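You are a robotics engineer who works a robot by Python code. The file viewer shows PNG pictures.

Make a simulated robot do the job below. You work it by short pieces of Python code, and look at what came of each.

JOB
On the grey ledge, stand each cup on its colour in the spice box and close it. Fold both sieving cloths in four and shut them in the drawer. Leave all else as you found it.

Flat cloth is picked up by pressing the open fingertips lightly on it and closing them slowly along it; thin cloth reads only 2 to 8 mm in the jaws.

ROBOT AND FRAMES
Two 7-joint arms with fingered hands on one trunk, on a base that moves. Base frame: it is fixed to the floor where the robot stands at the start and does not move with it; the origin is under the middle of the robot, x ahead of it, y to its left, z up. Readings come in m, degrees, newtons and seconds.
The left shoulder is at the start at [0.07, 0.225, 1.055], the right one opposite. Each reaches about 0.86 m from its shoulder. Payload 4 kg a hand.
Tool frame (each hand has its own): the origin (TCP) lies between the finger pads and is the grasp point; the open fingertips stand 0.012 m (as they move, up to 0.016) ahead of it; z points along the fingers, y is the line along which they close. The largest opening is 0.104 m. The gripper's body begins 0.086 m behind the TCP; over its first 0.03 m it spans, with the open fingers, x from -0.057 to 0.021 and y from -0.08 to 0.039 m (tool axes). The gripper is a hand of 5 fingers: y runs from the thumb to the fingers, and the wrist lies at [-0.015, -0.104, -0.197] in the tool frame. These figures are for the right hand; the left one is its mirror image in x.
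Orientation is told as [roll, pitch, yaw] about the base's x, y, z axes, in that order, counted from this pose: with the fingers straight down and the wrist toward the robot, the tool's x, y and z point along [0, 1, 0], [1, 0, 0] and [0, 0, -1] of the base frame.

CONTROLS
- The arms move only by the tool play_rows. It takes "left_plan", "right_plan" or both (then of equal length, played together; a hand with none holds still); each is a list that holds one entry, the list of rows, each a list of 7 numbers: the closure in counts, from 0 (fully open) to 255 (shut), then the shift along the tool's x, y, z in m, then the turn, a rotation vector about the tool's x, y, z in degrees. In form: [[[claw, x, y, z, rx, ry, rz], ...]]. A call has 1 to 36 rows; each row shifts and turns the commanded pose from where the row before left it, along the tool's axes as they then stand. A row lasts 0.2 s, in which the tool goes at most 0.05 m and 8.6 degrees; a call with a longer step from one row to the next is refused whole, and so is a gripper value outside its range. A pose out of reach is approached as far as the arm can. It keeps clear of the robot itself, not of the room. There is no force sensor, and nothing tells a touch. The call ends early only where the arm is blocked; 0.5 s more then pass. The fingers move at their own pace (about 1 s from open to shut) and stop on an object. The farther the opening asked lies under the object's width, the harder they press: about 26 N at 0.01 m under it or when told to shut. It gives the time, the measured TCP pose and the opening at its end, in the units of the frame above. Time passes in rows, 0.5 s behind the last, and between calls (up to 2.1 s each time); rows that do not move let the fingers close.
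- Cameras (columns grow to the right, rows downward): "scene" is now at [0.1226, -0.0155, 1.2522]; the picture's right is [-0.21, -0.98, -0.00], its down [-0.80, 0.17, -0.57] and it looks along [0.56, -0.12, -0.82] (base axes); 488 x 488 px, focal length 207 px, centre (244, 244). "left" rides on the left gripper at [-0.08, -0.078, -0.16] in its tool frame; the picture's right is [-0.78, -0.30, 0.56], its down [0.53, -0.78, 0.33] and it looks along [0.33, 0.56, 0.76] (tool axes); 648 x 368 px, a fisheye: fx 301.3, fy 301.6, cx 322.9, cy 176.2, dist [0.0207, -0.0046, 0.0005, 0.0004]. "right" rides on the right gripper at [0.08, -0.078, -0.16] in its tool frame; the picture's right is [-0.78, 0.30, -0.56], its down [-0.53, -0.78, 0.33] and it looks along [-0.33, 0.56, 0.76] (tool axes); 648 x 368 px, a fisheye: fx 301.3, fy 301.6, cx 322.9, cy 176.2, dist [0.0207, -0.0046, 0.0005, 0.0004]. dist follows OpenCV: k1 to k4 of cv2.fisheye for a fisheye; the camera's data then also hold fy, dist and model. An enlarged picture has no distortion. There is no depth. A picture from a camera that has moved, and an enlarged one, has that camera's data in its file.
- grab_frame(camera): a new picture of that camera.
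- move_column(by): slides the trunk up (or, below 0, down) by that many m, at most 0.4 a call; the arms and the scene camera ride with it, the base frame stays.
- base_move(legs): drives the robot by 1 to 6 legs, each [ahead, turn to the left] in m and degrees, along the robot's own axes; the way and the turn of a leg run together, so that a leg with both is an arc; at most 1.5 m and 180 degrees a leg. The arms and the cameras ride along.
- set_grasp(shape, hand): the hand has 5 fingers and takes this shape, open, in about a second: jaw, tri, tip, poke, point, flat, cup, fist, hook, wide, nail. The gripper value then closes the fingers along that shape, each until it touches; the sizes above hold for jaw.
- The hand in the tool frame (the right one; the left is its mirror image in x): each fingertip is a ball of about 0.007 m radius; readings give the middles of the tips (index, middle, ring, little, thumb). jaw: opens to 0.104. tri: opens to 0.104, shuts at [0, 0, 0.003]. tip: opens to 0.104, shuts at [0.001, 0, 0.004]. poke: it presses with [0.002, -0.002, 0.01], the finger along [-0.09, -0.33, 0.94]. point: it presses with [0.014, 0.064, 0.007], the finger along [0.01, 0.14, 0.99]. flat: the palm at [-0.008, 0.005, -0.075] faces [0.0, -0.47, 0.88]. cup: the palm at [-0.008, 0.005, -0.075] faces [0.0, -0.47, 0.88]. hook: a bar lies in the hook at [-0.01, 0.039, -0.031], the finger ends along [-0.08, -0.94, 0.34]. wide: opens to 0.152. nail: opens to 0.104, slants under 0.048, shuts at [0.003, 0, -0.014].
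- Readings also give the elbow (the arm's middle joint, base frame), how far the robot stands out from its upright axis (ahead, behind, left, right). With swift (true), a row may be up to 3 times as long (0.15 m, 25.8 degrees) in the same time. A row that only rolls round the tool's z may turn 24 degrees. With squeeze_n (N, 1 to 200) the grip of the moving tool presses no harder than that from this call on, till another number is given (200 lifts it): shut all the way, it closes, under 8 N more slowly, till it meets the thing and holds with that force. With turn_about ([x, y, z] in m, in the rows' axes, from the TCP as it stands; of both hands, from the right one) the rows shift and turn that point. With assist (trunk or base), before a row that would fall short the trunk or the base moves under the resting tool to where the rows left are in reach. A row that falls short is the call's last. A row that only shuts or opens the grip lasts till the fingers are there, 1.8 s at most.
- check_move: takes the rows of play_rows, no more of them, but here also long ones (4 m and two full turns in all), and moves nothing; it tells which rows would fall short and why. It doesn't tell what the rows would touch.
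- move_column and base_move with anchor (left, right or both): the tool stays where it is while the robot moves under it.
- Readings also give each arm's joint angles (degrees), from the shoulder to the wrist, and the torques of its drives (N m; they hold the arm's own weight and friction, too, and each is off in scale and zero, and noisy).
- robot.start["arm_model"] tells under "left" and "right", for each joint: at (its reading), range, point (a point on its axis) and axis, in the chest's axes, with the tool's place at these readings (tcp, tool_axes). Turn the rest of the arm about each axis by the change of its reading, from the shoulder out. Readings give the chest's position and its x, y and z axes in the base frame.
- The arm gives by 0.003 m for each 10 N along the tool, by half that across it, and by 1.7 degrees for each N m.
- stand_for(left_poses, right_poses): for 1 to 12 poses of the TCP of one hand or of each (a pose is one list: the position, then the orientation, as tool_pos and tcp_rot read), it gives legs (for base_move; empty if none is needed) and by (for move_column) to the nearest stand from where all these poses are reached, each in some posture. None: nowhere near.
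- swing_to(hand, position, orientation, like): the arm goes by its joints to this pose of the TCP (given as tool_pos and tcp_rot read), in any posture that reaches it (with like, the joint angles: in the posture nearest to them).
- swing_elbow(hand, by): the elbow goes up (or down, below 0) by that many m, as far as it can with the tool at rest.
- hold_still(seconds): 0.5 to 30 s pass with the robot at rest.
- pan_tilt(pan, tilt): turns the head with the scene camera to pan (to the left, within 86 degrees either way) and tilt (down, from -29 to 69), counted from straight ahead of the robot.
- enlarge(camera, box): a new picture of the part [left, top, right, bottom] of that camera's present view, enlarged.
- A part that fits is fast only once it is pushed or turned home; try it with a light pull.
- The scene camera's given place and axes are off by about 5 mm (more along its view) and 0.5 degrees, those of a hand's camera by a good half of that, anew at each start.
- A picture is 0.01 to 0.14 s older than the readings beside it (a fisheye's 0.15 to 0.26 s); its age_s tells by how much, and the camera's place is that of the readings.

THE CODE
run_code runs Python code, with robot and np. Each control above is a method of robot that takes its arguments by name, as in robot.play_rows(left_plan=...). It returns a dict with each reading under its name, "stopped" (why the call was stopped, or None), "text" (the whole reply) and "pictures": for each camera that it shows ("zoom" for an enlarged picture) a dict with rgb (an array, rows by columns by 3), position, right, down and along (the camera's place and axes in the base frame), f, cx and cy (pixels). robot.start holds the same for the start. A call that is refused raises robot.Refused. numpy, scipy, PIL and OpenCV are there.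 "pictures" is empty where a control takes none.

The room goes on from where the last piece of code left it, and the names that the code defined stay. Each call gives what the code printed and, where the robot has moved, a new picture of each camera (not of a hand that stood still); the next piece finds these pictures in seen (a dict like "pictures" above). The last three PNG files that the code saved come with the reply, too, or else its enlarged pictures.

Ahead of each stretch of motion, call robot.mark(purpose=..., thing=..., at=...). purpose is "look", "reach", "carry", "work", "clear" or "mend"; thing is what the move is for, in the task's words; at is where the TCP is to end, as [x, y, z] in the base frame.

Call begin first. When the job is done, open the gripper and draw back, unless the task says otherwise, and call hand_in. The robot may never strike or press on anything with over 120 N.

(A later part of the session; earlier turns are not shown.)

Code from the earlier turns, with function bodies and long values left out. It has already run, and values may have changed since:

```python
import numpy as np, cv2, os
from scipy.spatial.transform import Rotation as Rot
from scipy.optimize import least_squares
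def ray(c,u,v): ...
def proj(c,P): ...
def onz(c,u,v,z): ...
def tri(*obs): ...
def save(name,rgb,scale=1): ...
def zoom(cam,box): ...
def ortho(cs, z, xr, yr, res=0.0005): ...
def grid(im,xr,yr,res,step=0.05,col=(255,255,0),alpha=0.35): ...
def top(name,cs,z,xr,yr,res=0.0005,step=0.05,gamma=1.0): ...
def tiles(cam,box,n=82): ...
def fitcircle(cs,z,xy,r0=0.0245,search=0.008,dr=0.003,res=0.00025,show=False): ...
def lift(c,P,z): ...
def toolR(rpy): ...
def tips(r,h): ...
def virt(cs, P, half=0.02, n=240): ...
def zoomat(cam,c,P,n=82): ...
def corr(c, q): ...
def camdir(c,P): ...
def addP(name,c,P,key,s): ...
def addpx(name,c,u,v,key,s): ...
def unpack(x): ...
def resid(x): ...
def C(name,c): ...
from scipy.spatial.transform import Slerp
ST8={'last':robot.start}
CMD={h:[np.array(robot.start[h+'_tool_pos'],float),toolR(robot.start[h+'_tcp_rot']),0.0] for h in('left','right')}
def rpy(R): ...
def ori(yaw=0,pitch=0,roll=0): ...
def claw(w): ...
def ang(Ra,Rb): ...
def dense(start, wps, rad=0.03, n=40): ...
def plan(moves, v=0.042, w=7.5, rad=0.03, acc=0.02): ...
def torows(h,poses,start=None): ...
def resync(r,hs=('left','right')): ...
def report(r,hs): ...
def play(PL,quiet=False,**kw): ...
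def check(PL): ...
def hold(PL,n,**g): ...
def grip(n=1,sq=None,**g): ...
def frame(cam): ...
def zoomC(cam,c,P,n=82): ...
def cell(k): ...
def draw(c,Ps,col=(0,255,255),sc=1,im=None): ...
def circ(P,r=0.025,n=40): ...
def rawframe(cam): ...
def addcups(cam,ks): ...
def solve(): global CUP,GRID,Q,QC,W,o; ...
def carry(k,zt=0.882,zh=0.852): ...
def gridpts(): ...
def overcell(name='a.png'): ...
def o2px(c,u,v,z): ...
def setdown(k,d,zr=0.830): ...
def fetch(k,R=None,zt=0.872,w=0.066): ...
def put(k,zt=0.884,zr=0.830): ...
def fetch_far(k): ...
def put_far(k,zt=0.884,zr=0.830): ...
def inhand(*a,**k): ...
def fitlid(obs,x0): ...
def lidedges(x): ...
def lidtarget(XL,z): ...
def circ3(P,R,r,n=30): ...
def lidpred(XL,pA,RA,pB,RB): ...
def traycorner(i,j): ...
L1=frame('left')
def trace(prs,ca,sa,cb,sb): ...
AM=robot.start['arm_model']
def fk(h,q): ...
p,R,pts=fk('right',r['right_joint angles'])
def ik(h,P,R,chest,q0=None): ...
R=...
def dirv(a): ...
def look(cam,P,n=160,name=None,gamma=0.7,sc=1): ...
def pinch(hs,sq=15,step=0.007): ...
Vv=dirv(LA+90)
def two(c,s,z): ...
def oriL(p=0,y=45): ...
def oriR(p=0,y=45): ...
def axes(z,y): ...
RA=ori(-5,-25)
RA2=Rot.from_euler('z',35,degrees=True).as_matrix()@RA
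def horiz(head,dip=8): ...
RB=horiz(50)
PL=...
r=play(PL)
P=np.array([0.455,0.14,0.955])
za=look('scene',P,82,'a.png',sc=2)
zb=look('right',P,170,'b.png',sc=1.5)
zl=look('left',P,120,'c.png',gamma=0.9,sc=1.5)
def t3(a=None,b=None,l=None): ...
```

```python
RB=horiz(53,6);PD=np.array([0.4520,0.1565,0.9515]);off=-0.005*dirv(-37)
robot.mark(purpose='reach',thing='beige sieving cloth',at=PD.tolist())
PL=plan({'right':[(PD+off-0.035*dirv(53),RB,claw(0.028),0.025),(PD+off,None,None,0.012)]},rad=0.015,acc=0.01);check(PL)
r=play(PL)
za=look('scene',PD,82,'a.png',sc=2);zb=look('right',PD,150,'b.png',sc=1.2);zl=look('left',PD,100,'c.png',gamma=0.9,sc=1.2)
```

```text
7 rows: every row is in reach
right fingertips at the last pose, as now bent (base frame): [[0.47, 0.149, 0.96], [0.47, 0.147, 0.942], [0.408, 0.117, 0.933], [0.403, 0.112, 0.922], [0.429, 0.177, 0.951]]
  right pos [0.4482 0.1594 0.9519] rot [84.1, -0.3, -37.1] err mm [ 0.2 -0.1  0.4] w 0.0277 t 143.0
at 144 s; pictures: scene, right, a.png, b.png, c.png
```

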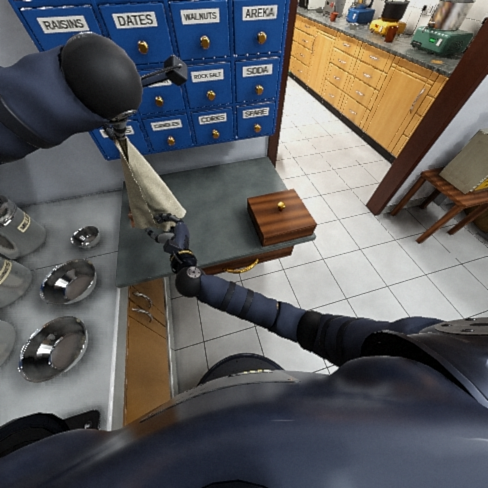

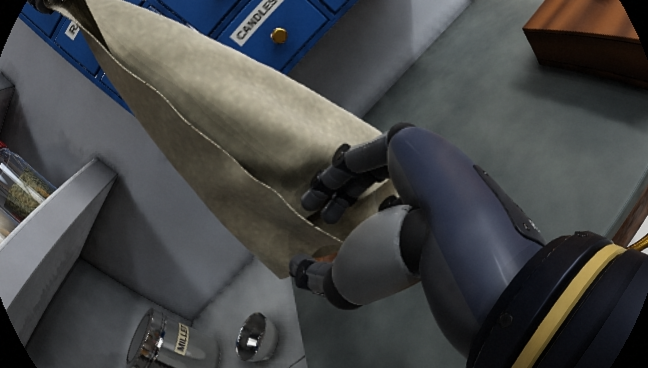

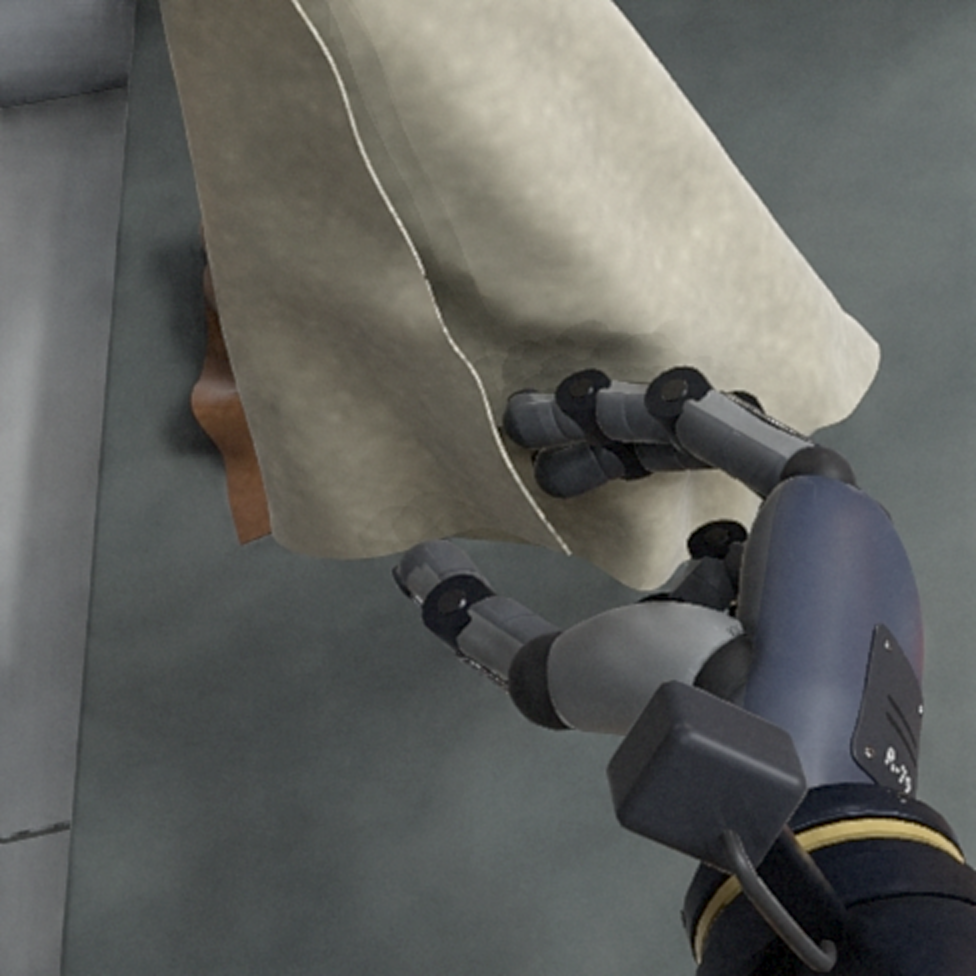

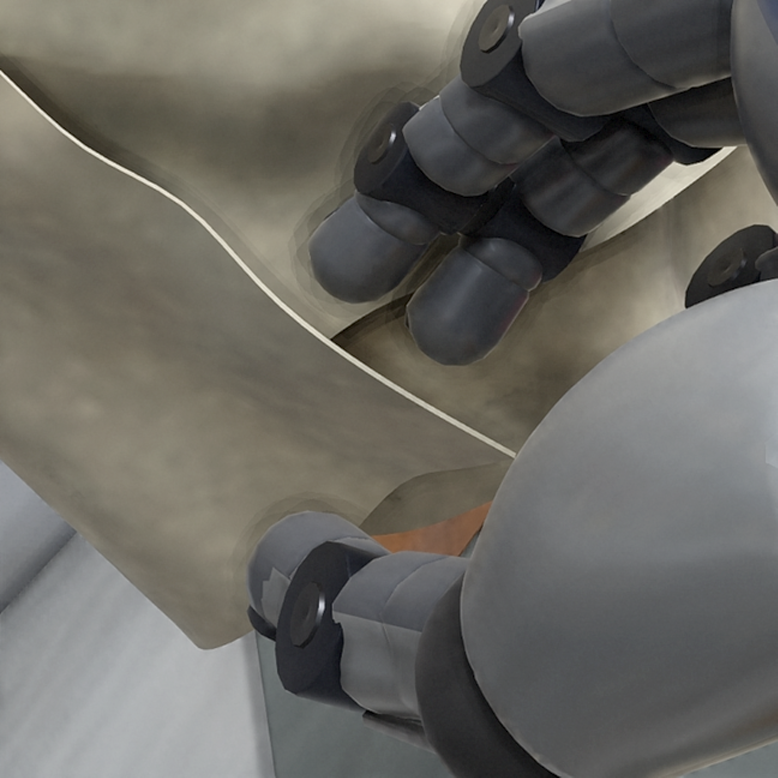

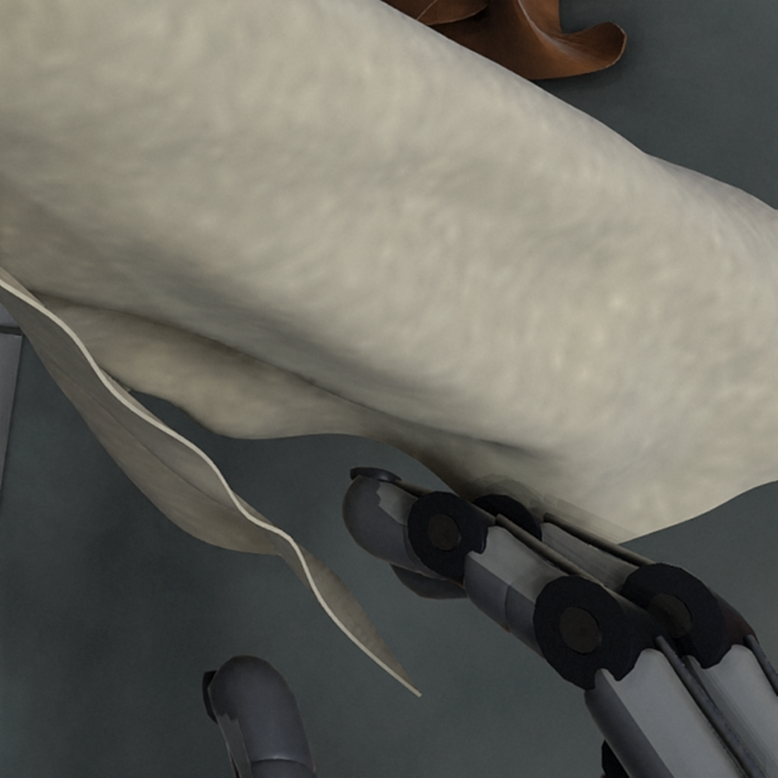

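```python
P2=PD+0.003*dirv(53)+[0,0,0.001]
r=play({'right':[((P2+PD+off)/2,RB,claw(0.021)),(P2,RB,claw(0.013)),(P2,RB,claw(0.006)),(P2,RB,255)]},squeeze_n=18);print(r['right_fingertips'])
zb=look('right',PD,150,'b.png',sc=1.2);zl=look('left',PD,100,'c.png',gamma=0.9,sc=1.2)
```

```text
right pos [0.4536 0.1585 0.9527] rot [84.0, -0.3, -37.2] err mm [-0.2 -0.4  0.2] w 0.0 t 145.7
[[0.0089, 0.0009, 0.0042], [-0.0078, 0.0032, 0.0038], [-0.026, -0.0064, -0.0552], [-0.0363, -0.0079, -0.0617], [0.0003, -0.0123, 0.0024]]
at 147 s; pictures: scene, right, b.png, c.png
```

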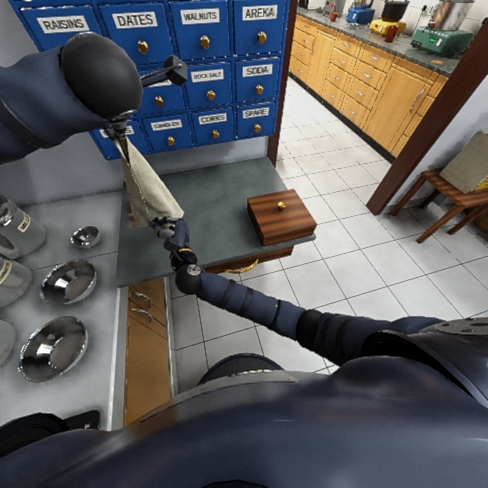

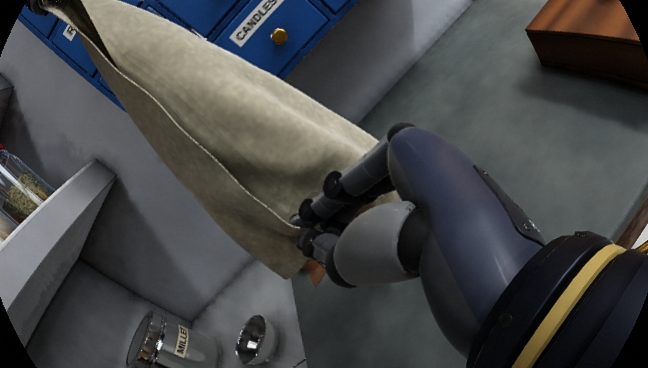

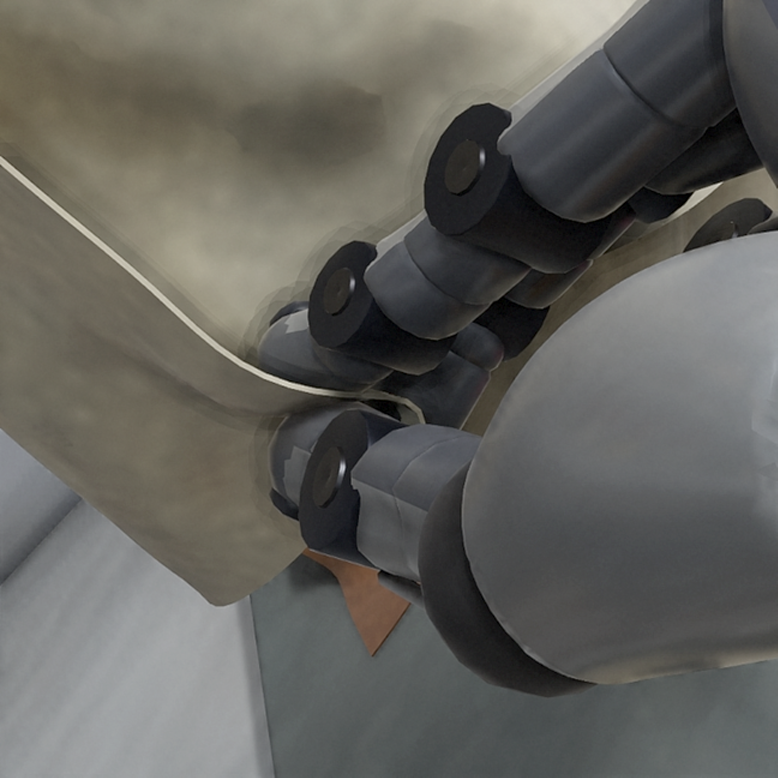

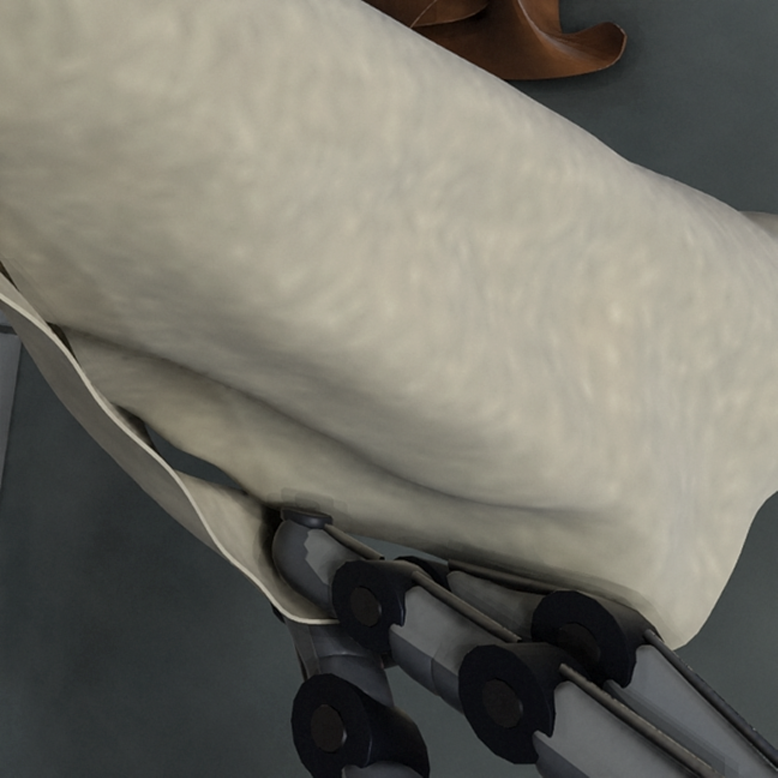

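```python
pl,Rl0,_=CMD['left'];pr,Rr0,_=CMD['right']
RLf=ori(15,-18);RRf=toolR([18,-15,12])
sl=Slerp([0,1],Rot.from_matrix([Rl0,RLf]));sr=Slerp([0,1],Rot.from_matrix([Rr0,RRf]))
c0=(pl+pr)/2;c1=np.array([0.445,0.06,1.085]);d0=(pl-pr)/np.linalg.norm(pl-pr)
WL=[];WR=[]
for s in (0.25,0.5,0.75,1.0):
    a=np.radians(90*s);d=np.cos(a)*np.array([0,0,1.])+np.sin(a)*Vv+np.array([0.15*(1-s),0,0]);d/=np.linalg.norm(d)
    c=c0+(c1-c0)*s;L=0.218
    WL.append((c+d*L/2,sl(s).as_matrix(),None,0.028));WR.append((c-d*L/2,sr(s).as_matrix(),None,0.028))
robot.mark(purpose='work',thing='beige sieving cloth',at=WR[-1][0].tolist())
PL=plan({'left':WL,'right':WR},rad=0.04,acc=0.008,w=6);check(PL)
r=play(PL);print(r['left_fingertips'],r['right_fingertips'],r['right_joint angles'],r['left_joint angles'])
```

```text
22 rows: every row is in reach
left fingertips at the last pose, as now bent (base frame): [[0.45, 0.162, 1.085], [0.439, 0.178, 1.085], [0.406, 0.186, 1.146], [0.402, 0.198, 1.15], [0.436, 0.166, 1.084]]
right fingertips at the last pose, as now bent (base frame): [[0.452, -0.038, 1.085], [0.452, -0.056, 1.081], [0.442, -0.096, 1.136], [0.445, -0.108, 1.137], [0.449, -0.047, 1.083]]
  left pos [0.4376 0.1684 1.0853] rot [0.0, -18.4, 15.0] err mm [ 0.4 -0.3  0.3] w 0.002 t 152.1
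  right pos [ 0.4521 -0.0489  1.0854] rot [17.9, -15.3, 12.0] err mm [-0.7 -0.2  0.4] w 0.0 t 152.1
[[-0.0099, 0.0098, 0.0036], [0.0103, 0.0034, 0.0021], [0.0252, -0.0049, -0.066], [0.0372, -0.0047, -0.0702], [-0.0021, -0.0021, 0.001]] [[0.003, 0.0065, 0.0048], [-0.0101, -0.01, -0.0027], [-0.0249, -0.0053, -0.0656], [-0.0363, -0.0058, -0.0714], [0.0035, -0.0042, 0.0021]] [75.0, 42.1, -66.1, 119.0, 48.1, -67.2, 67.9] [99.4, 45.2, -92.9, 127.2, 42.5, -95.2, 94.7]
at 152 s; pictures: scene, right, left
```

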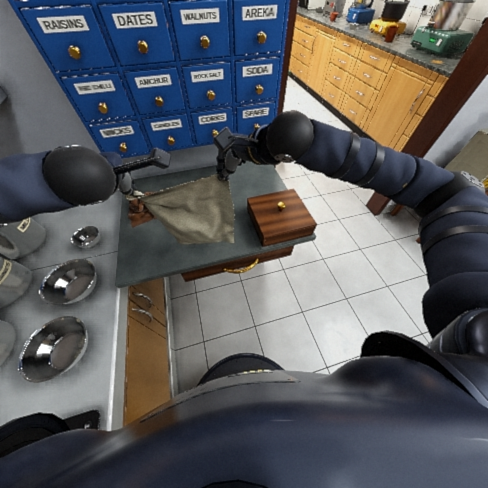

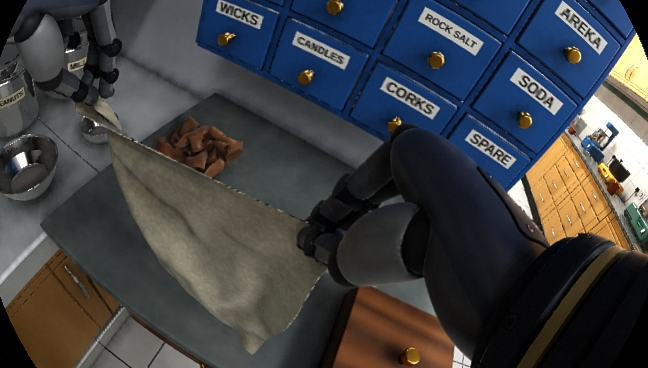

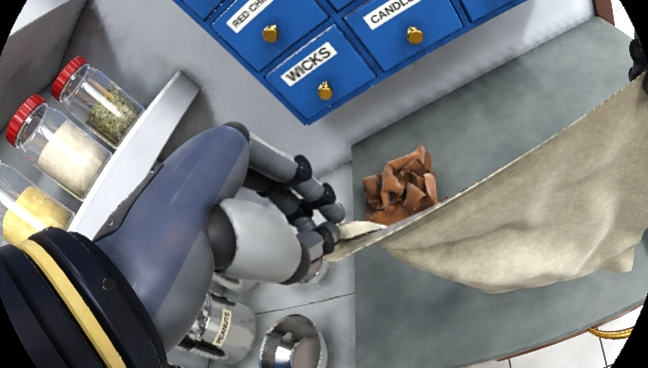

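```python
za=look('scene',[0.445,0.06,0.98],170,'a.png',sc=2);zb=look('right',CMD['left'][0]-[0,0.02,0.06],200,'b.png',sc=1.2);zl=look('left',CMD['left'][0]-[0,0.03,0.04],220,'c.png',gamma=0.9,sc=1.2)
```

```text
at 156 s; pictures: a.png, b.png, c.png
```

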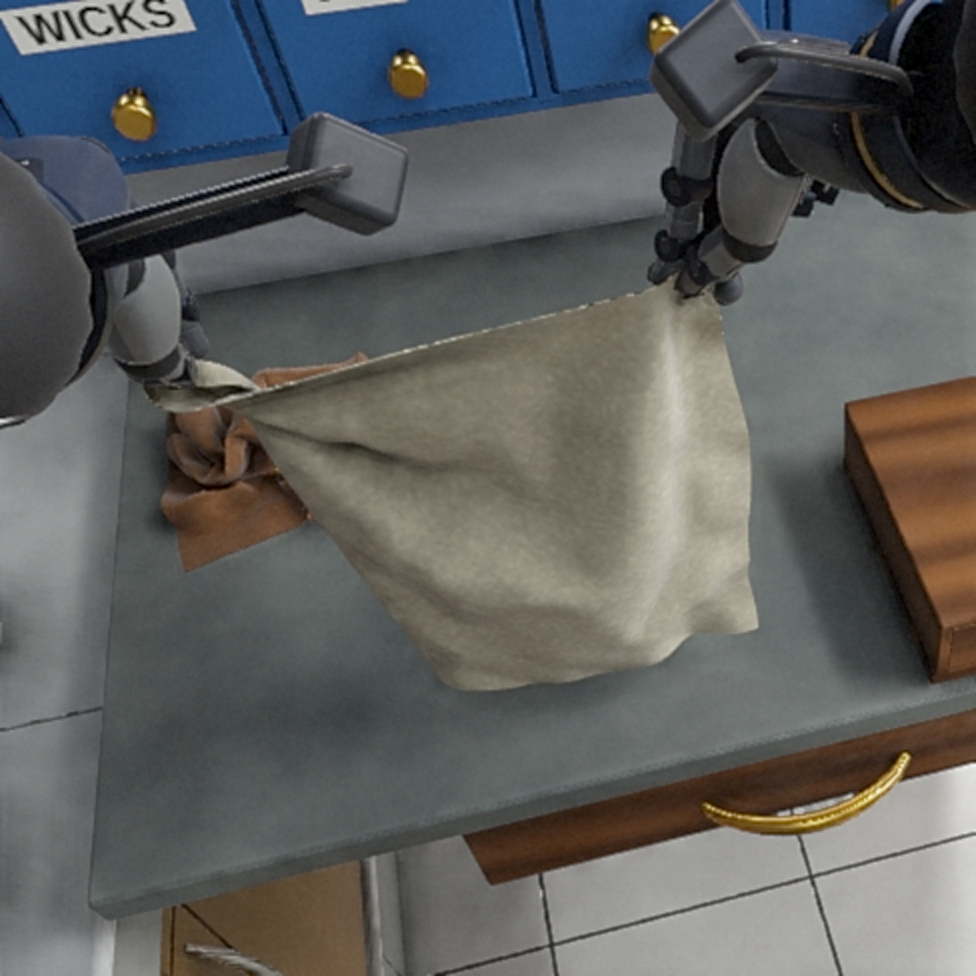

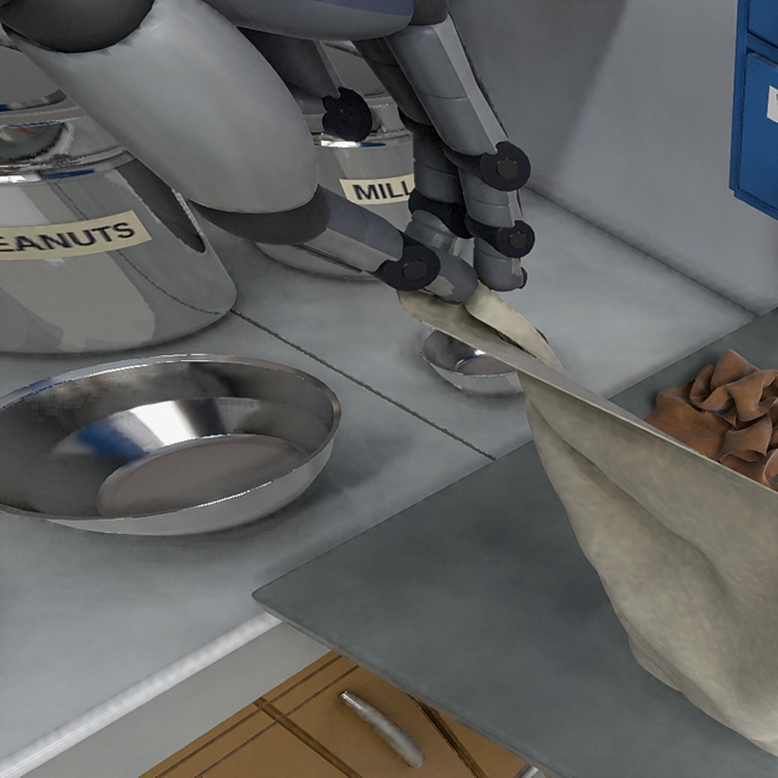

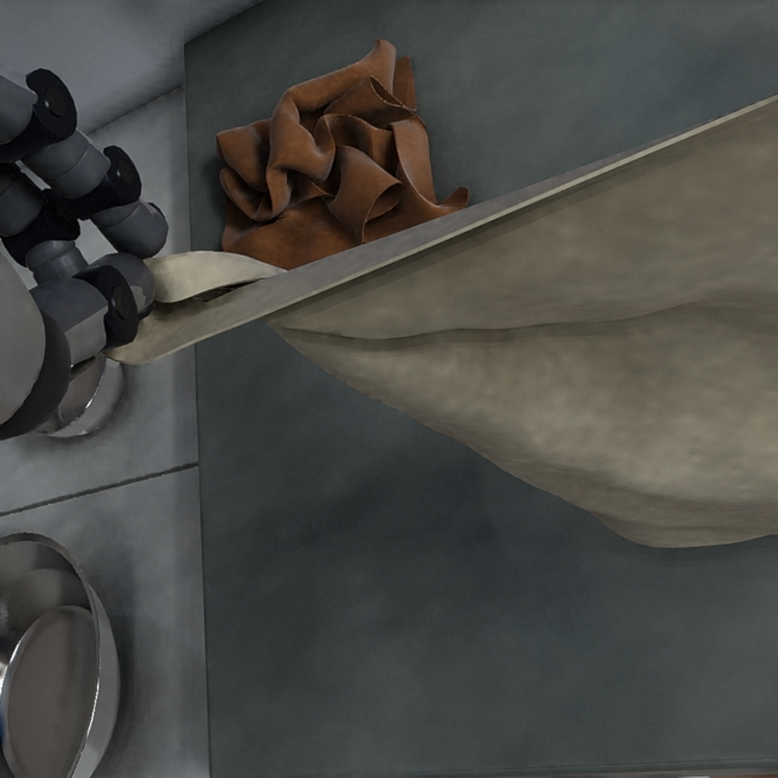

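```python
def horizL(head,dip=8):
    d=dirv(head);return axes(d*np.cos(np.radians(dip))-[0,0,np.sin(np.radians(dip))],dirv(head+90))
pl,Rl0,_=CMD['left'];pr,Rr0,_=CMD['right']
RLf=horizL(-50,20);RRf=toolR([0,-18,0])
sl=Slerp([0,1],Rot.from_matrix([Rl0,RLf]));sr=Slerp([0,1],Rot.from_matrix([Rr0,RRf]))
pr1=np.array([0.48,0.02,1.18]);WL=[];WR=[]
for s in (0.25,0.5,0.75,1.0):
    a=np.radians(74*s);d=np.cos(a)*Vv-np.sin(a)*np.array([0,0,1.])+np.array([-0.12*s,0,0]);d/=np.linalg.norm(d)
    q=pr+(pr1-pr)*s;L=0.218-0.012*min(1,2*s)
    WL.append((q+d*L,sl(s).as_matrix(),None,0.028));WR.append((q,sr(s).as_matrix(),None,0.028))
robot.mark(purpose='mend',thing='beige sieving cloth',at=WL[-1][0].tolist())
PL=plan({'left':WL,'right':WR},rad=0.04,acc=0.008,w=6.5);check(PL)
r=play(PL)
p,R,_=CMD['left'];RLh=horizL(-50,8)
PL={'left':[(p,R,claw(0.02)),(p,R,claw(0.045))]};r=play(PL)
r=play(plan({'left':[(p-0.07*dirv(-50)+[0,0,-0.02],RLh,claw(0.04),0.02)]},acc=0.01))
print(r['right_fingertips'],r['right_joint angles'],r['left_joint angles'])
```

```text
19 rows: every row is in reach
left fingertips at the last pose, as now bent (base frame): [[0.464, 0.077, 0.992], [0.454, 0.079, 0.974], [0.403, 0.127, 0.983], [0.398, 0.133, 0.973], [0.451, 0.073, 0.986]]
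right fingertips at the last pose, as now bent (base frame): [[0.483, 0.032, 1.177], [0.469, 0.01, 1.179], [0.454, -0.005, 1.242], [0.452, -0.017, 1.246], [0.478, 0.023, 1.179]]
STOPPED stopped in row 6 (left hand): the arm was blocked; the commanded pose is now the measured one
  left pos [0.4414 0.1509 1.0592] rot [-11.9, -17.6, 19.8] err mm [-10.1  74.8  75.4] w 0.0017 t 158.8
  right pos [ 0.4588 -0.039   1.1006] rot [15.1, -15.0, 9.6] err mm [-21.2 -59.  -79.4] w 0.0 t 158.8
Traceback (most recent call last):
  File "code58", line 14, in <module>
    r=play(PL)
  File "code10", line 69, in play
    print('STOPPED',r['stopped']);report(r,PL);resync(r,PL);raise RuntimeError('stopped: '+str(r['stopped']))
                                                            ^^^^^^^^^^^^^^^^^^^^^^^^^^^^^^^^^^^^^^^^^^^^^^^^^
RuntimeError: stopped: stopped in row 6 (left hand): the arm was blocked; the commanded pose is now the measured one
at 159 s; pictures: scene, right, left
```

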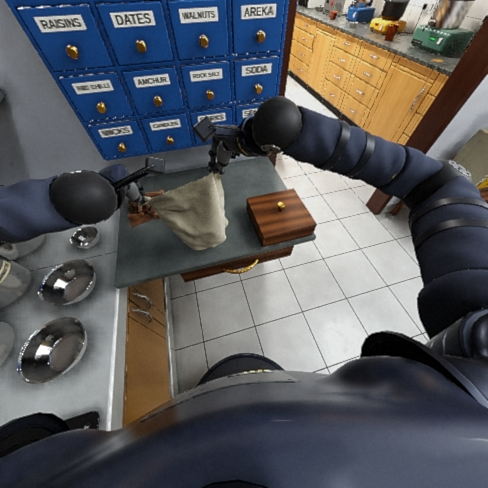

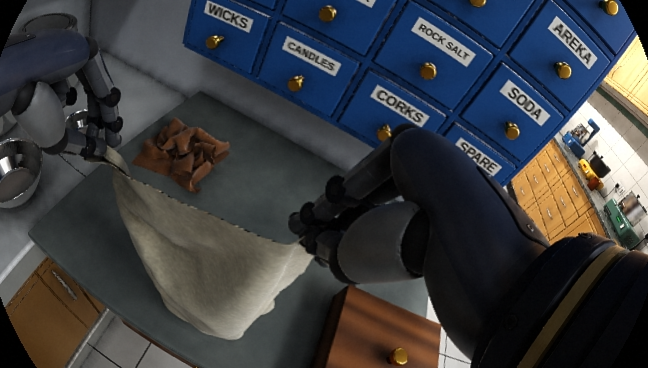

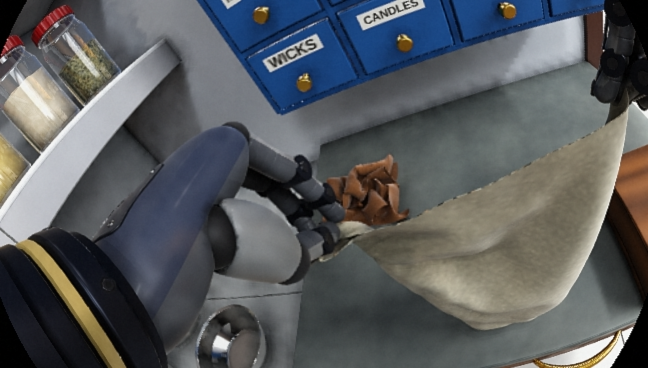

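```python
P=np.array([0.47,0.04,0.96])
za=look('scene',P+[0,0,0.04],120,'a.png',sc=2);zb=look('right',P,170,'b.png',sc=1.5);zl=look('left',P,220,'c.png',gamma=0.9,sc=1.5)
```

```text
at 162 s; pictures: a.png, b.png, c.png
```

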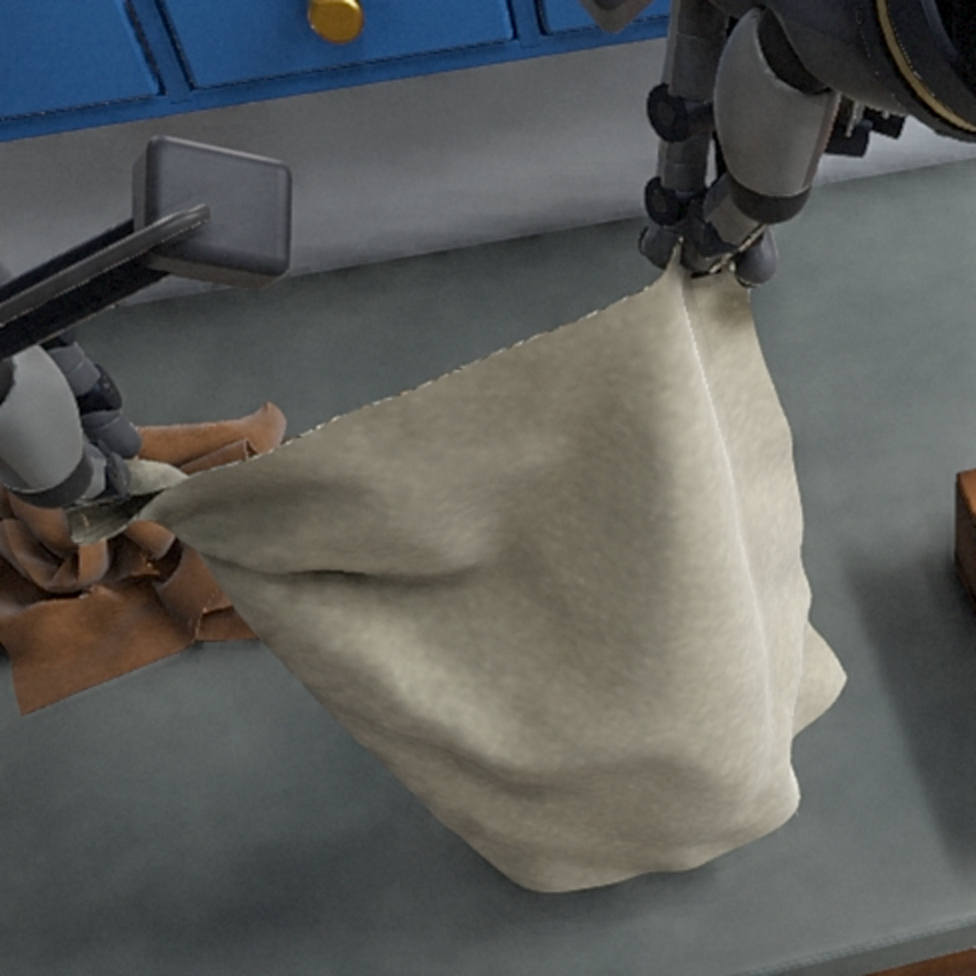

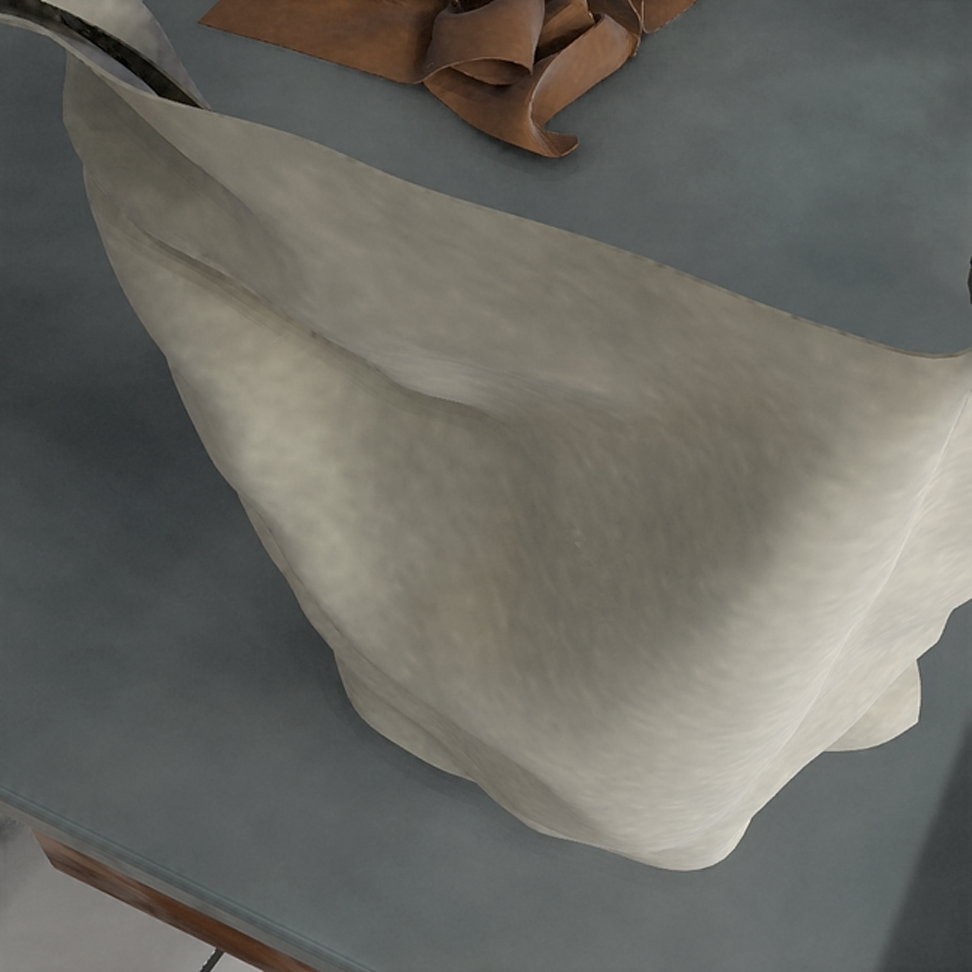

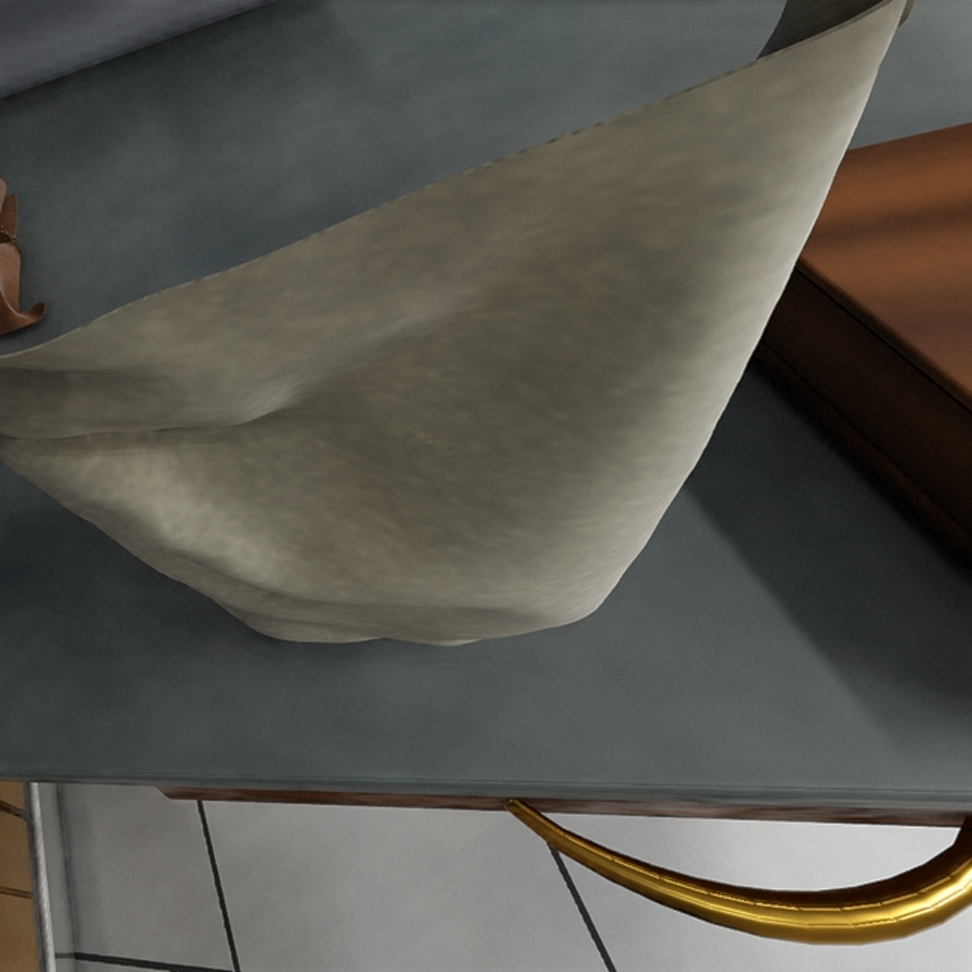

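```python
r=ST8['last'];print(r['text'])
p,R,pts=fk('left',r['left_joint angles']);print(pts+r['chest position'])
Lx=frame('left');Sx=frame('scene');Rx=frame('right')
save('a.png',Lx['rgb'],2);save('b.png',Sx['rgb'],2)
```

```text
clock: 158.8
left_tool_pos: [0.4414, 0.1509, 1.0592]
left_tcp_rot: [-11.9, -17.6, 19.8]
left_grip_width: 0.0017
left_shape: tri
left_fingertips: [[-0.0099, 0.0098, 0.0036], [0.0103, 0.0034, 0.0021], [0.0252, -0.0049, -0.066], [0.0372, -0.0047, -0.0702], [-0.0021, -0.0021, 0.001]]
left_joint angles: [92.6, 47.4, -91.4, 129.3, 35.9, -89.7, 104.5]
left_joint torques: [13.74, 4.24, 6.5, -0.06, -0.97, -0.08, -0.05]
left_elbow: [0.209, 0.454, 1.213]
right_tool_pos: [0.4588, -0.039, 1.1006]
right_tcp_rot: [15.1, -15.0, 9.6]
right_grip_width: 0.0
right_shape: tri
right_fingertips: [[0.0119, 0.0019, 0.0036], [-0.0103, -0.0112, -0.0019], [-0.0249, -0.0053, -0.0656], [-0.0363, -0.0058, -0.0714], [0.0032, -0.0015, 0.0001]]
right_joint angles: [78.5, 37.6, -66.5, 117.5, 46.9, -74.4, 70.2]
right_joint torques: [15.26, 0.7, 7.2, 0.17, -0.43, 0.56, -0.08]
right_elbow: [0.239, -0.412, 1.156]
left joints allow a turn about the tool's z of: [260.0, -70.0]
right joints allow a turn about the tool's z of: [110.0, -220.0]
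trunk travel left (down, up): [-0.698, 0.242]
robot x, y, heading: [-0.0979, 0.0033, 0.2]
stands out: [0.59, 0.27, 0.52, 0.49]
chest position: [-0.0967, -0.0001, 1.2024]
chest axes: [[1.0, -0.001, -0.0024], [0.001, 1.0, 0.0001], [0.0024, -0.0001, 1.0]]
head pan, tilt: [-12.1, 55.1]
stopped in row 6 (left hand): the arm was blocked; the commanded pose is now the measured one
[[-0.0268  0.155   1.2025]
 [-0.0268  0.225   1.2025]
 [ 0.0402  0.2979  1.2055]
 [ 0.2111  0.4544  1.2128]
 [ 0.2449  0.359   1.2122]
 [ 0.2747  0.1503  1.2096]
 [ 0.3197  0.1569  1.1787]]
at 162 s; pictures: a.png, b.png
```

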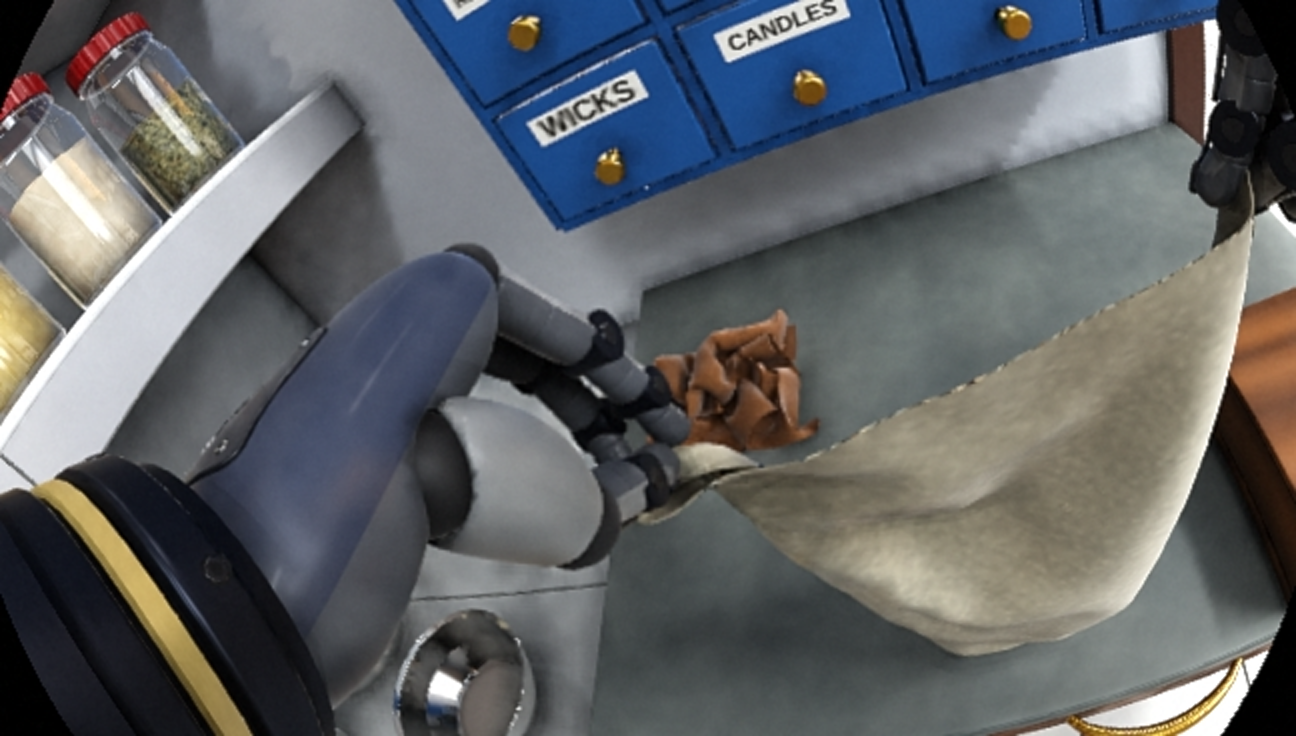

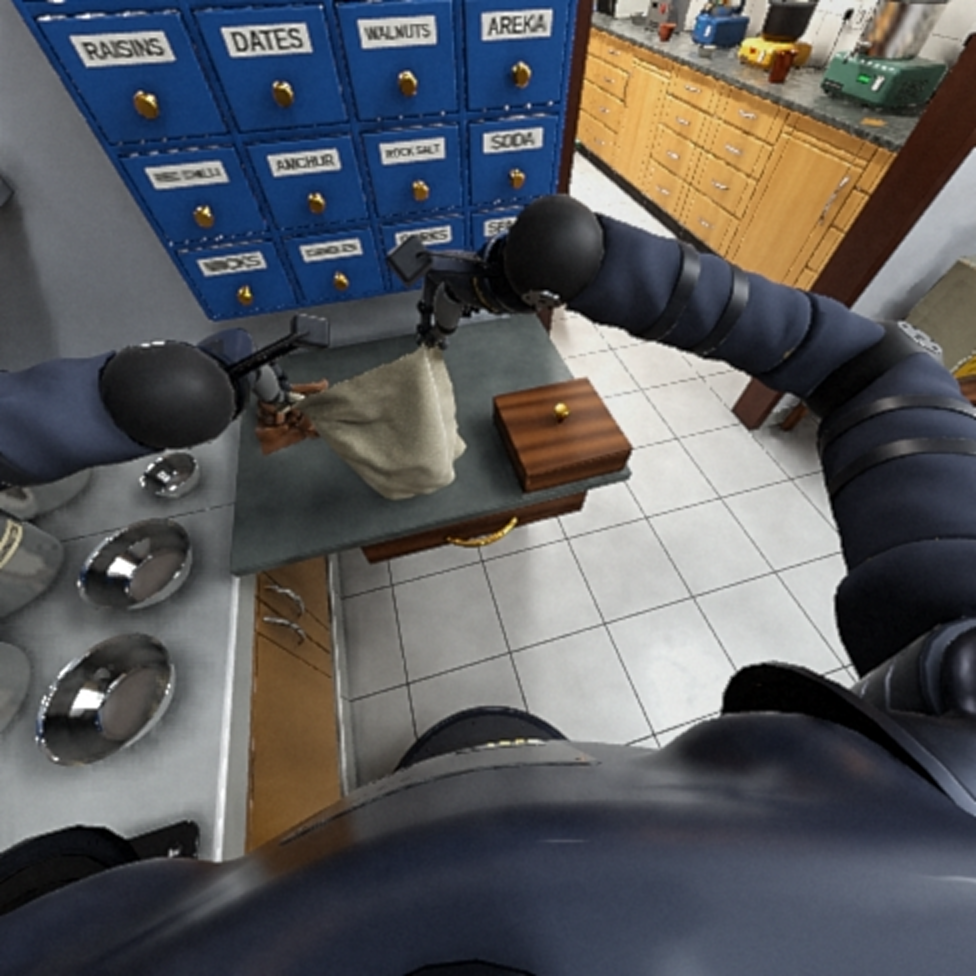

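```python
save('a.png',255*(L1['rgb'][:200,:200]/255.)**0.7,4)
zz=C('left',zoom('left',[0,0,240,240]));save('b.png',zz['rgb'],1.3)
print(tri((L1,61,44),(Lx,182,61)),tri((L1,38,24),(Lx,165,40)))
Rl_=toolR(r['left_tcp_rot']);print(rpy(RLf))
for k,(p_,R_,g_) in enumerate(PL['left'][:8]):
    print(k+1,p_,rpy(R_))
```

```text
(array([0.9445, 0.592 , 1.1452]), [0.0022, 0.0022]) (array([0.9364, 0.5803, 1.2113]), [0.0046, 0.0046])
[-70.   0.  40.]
1 [0.4374 0.1687 1.0806] [ -1.9025 -17.9787  15.8603]
2 [0.4377 0.1687 1.0733] [ -5.0591 -17.8833  17.2852]
3 [0.4381 0.1686 1.0634] [ -9.32   -17.6359  19.1982]
4 [0.4385 0.1682 1.0531] [-13.7398 -17.2352  21.1616]
5 [0.4391 0.1663 1.0433] [-18.1317 -16.6918  23.0821]
6 [0.4397 0.1635 1.0349] [-22.4884 -16.0098  24.9476]
7 [0.4405 0.1596 1.027 ] [-26.804  -15.1945  26.7473]
8 [0.4413 0.1548 1.0194] [-31.0737 -14.2516  28.4715]
at 162 s; pictures: a.png, b.png
```

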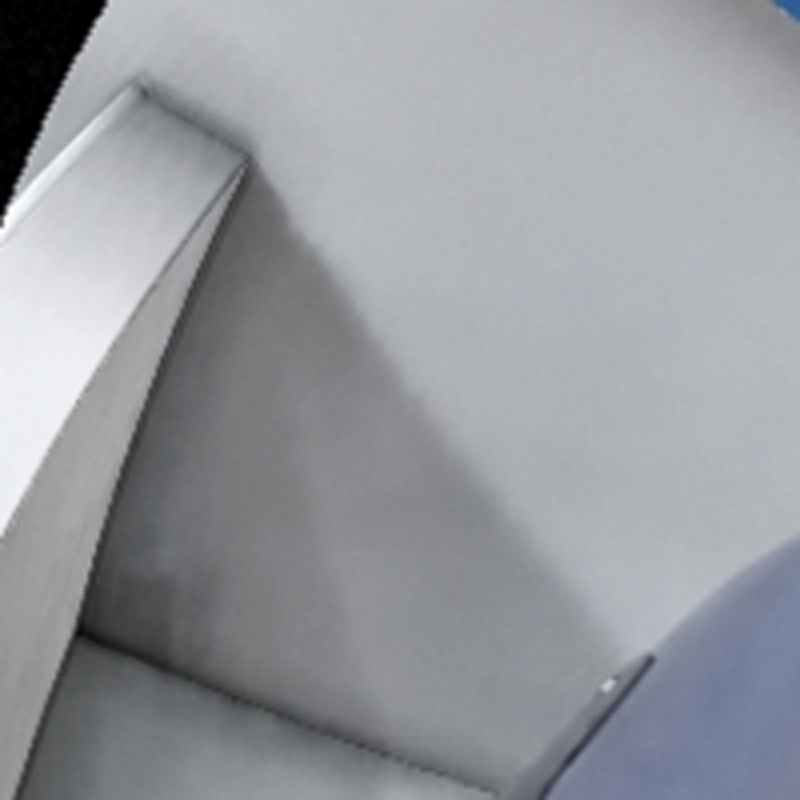

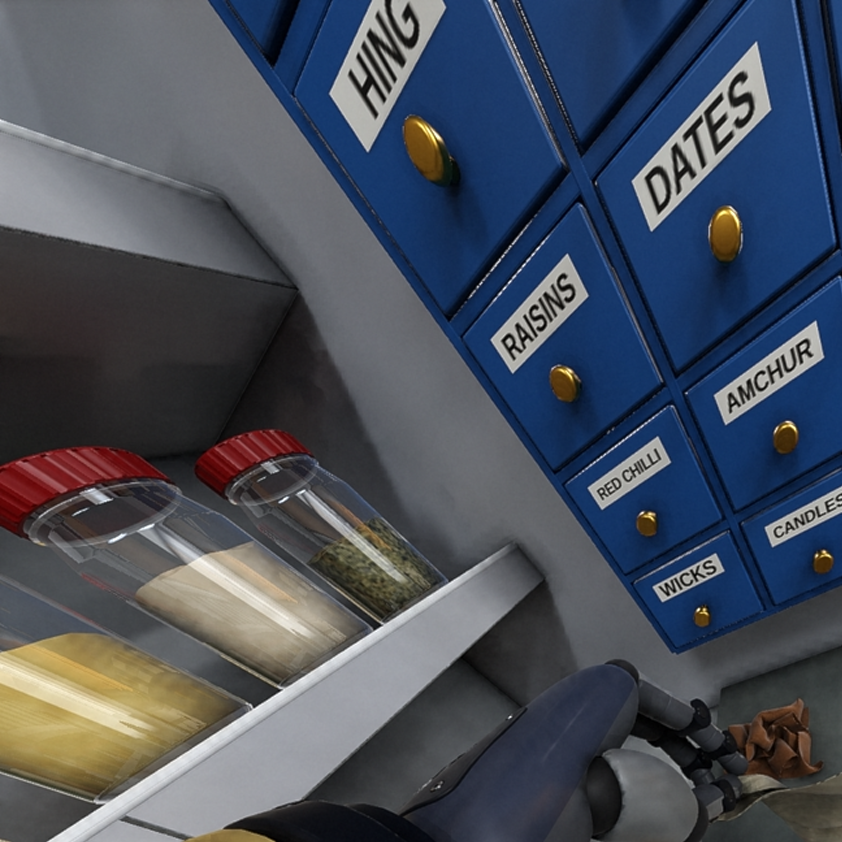

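```python
def shelfgap(el):
    # distance of the elbow centre from the left wall shelf (with the jars above it), less the elbow radius
    yf=0.575-0.072*(0.91-el[0]);dy=max(0,yf-el[1]);dz=max(0,1.145-el[2]);return np.hypot(dy,dz)-0.065
def ikz(h,P,R,chest,q0,ez):
    lo,hi=np.array(AM[h]['range']).T;q0=np.array(q0,float)
    def f(q):
        p,S,pts=fk(h,q);return np.r_[(p+chest-P)*1000,Rot.from_matrix(S.T@R).as_rotvec(degrees=True)*3,(pts[3][2]+chest[2]-ez)*20]
    s=least_squares(f,np.clip(q0,lo+.5,hi-.5),bounds=(lo,hi),max_nfev=80);return s.x,np.linalg.norm(s.fun[:6]),fk(h,s.x)[2][3]+chest
def follow(h,poses,q0=None,show=True):
    r=ST8['last'];q=np.array(r[h+'_joint angles'] if q0 is None else q0,float);ch=np.array(r['chest position']);lo,hi=np.array(AM[h]['range']).T;out=[]
    for P,R,_ in poses:
        qq=q.copy()
        def f(x):
            p,S,_=fk(h,x);m=np.minimum(x-lo,hi-x)
            return np.r_[(p+ch-P)*1000,Rot.from_matrix(S.T@R).as_rotvec(degrees=True)*3,0.01*(x-qq),0.01*np.maximum(0,12-m)]
        s=least_squares(f,np.clip(q,lo+.2,hi-.2),bounds=(lo,hi),max_nfev=30);q=s.x;el=fk(h,q)[2][3]+ch;out.append((q,el))
        if show: print(np.round(P,3),np.round(q),np.round(el,2),'gap %.3f'%shelfgap(el) if h=='left' else '','err %.1f'%np.linalg.norm(s.fun[:6]))
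    return out
ch=np.array(r['chest position'])
for ez in (1.2,1.15,1.1,1.05,1.0):
    q,e,el=ikz('left',CMD['left'][0],CMD['left'][1],ch,r['left_joint angles'],ez);print(ez,np.round(q),round(e,1),el,round(shelfgap(el),3))
zb=look('right',CMD['right'][0],110,'a.png');zl=look('left',CMD['right'][0]-[0,0,0.01],70,'b.png')
```

```text
1.2 [ 89.  47. -88. 129.  35. -91. 103.] 0.0 [0.2118 0.4539 1.2   ] 0.006
1.15 [ 76.  46. -73. 129.  30. -96.  95.] 0.0 [0.2114 0.4482 1.15  ] 0.012
1.1 [  64.   42.  -60.  129.   25. -101.   86.] 0.0 [0.2087 0.4332 1.1   ] 0.037
1.05 [  54.   36.  -48.  129.   18. -105.   75.] 0.0 [0.2032 0.4071 1.05  ] 0.086
1.0 [  44.   27.  -36.  129.   10. -108.   63.] 0.0 [0.1938 0.3652 1.    ] 0.15
at 162 s; pictures: a.png, b.png
```

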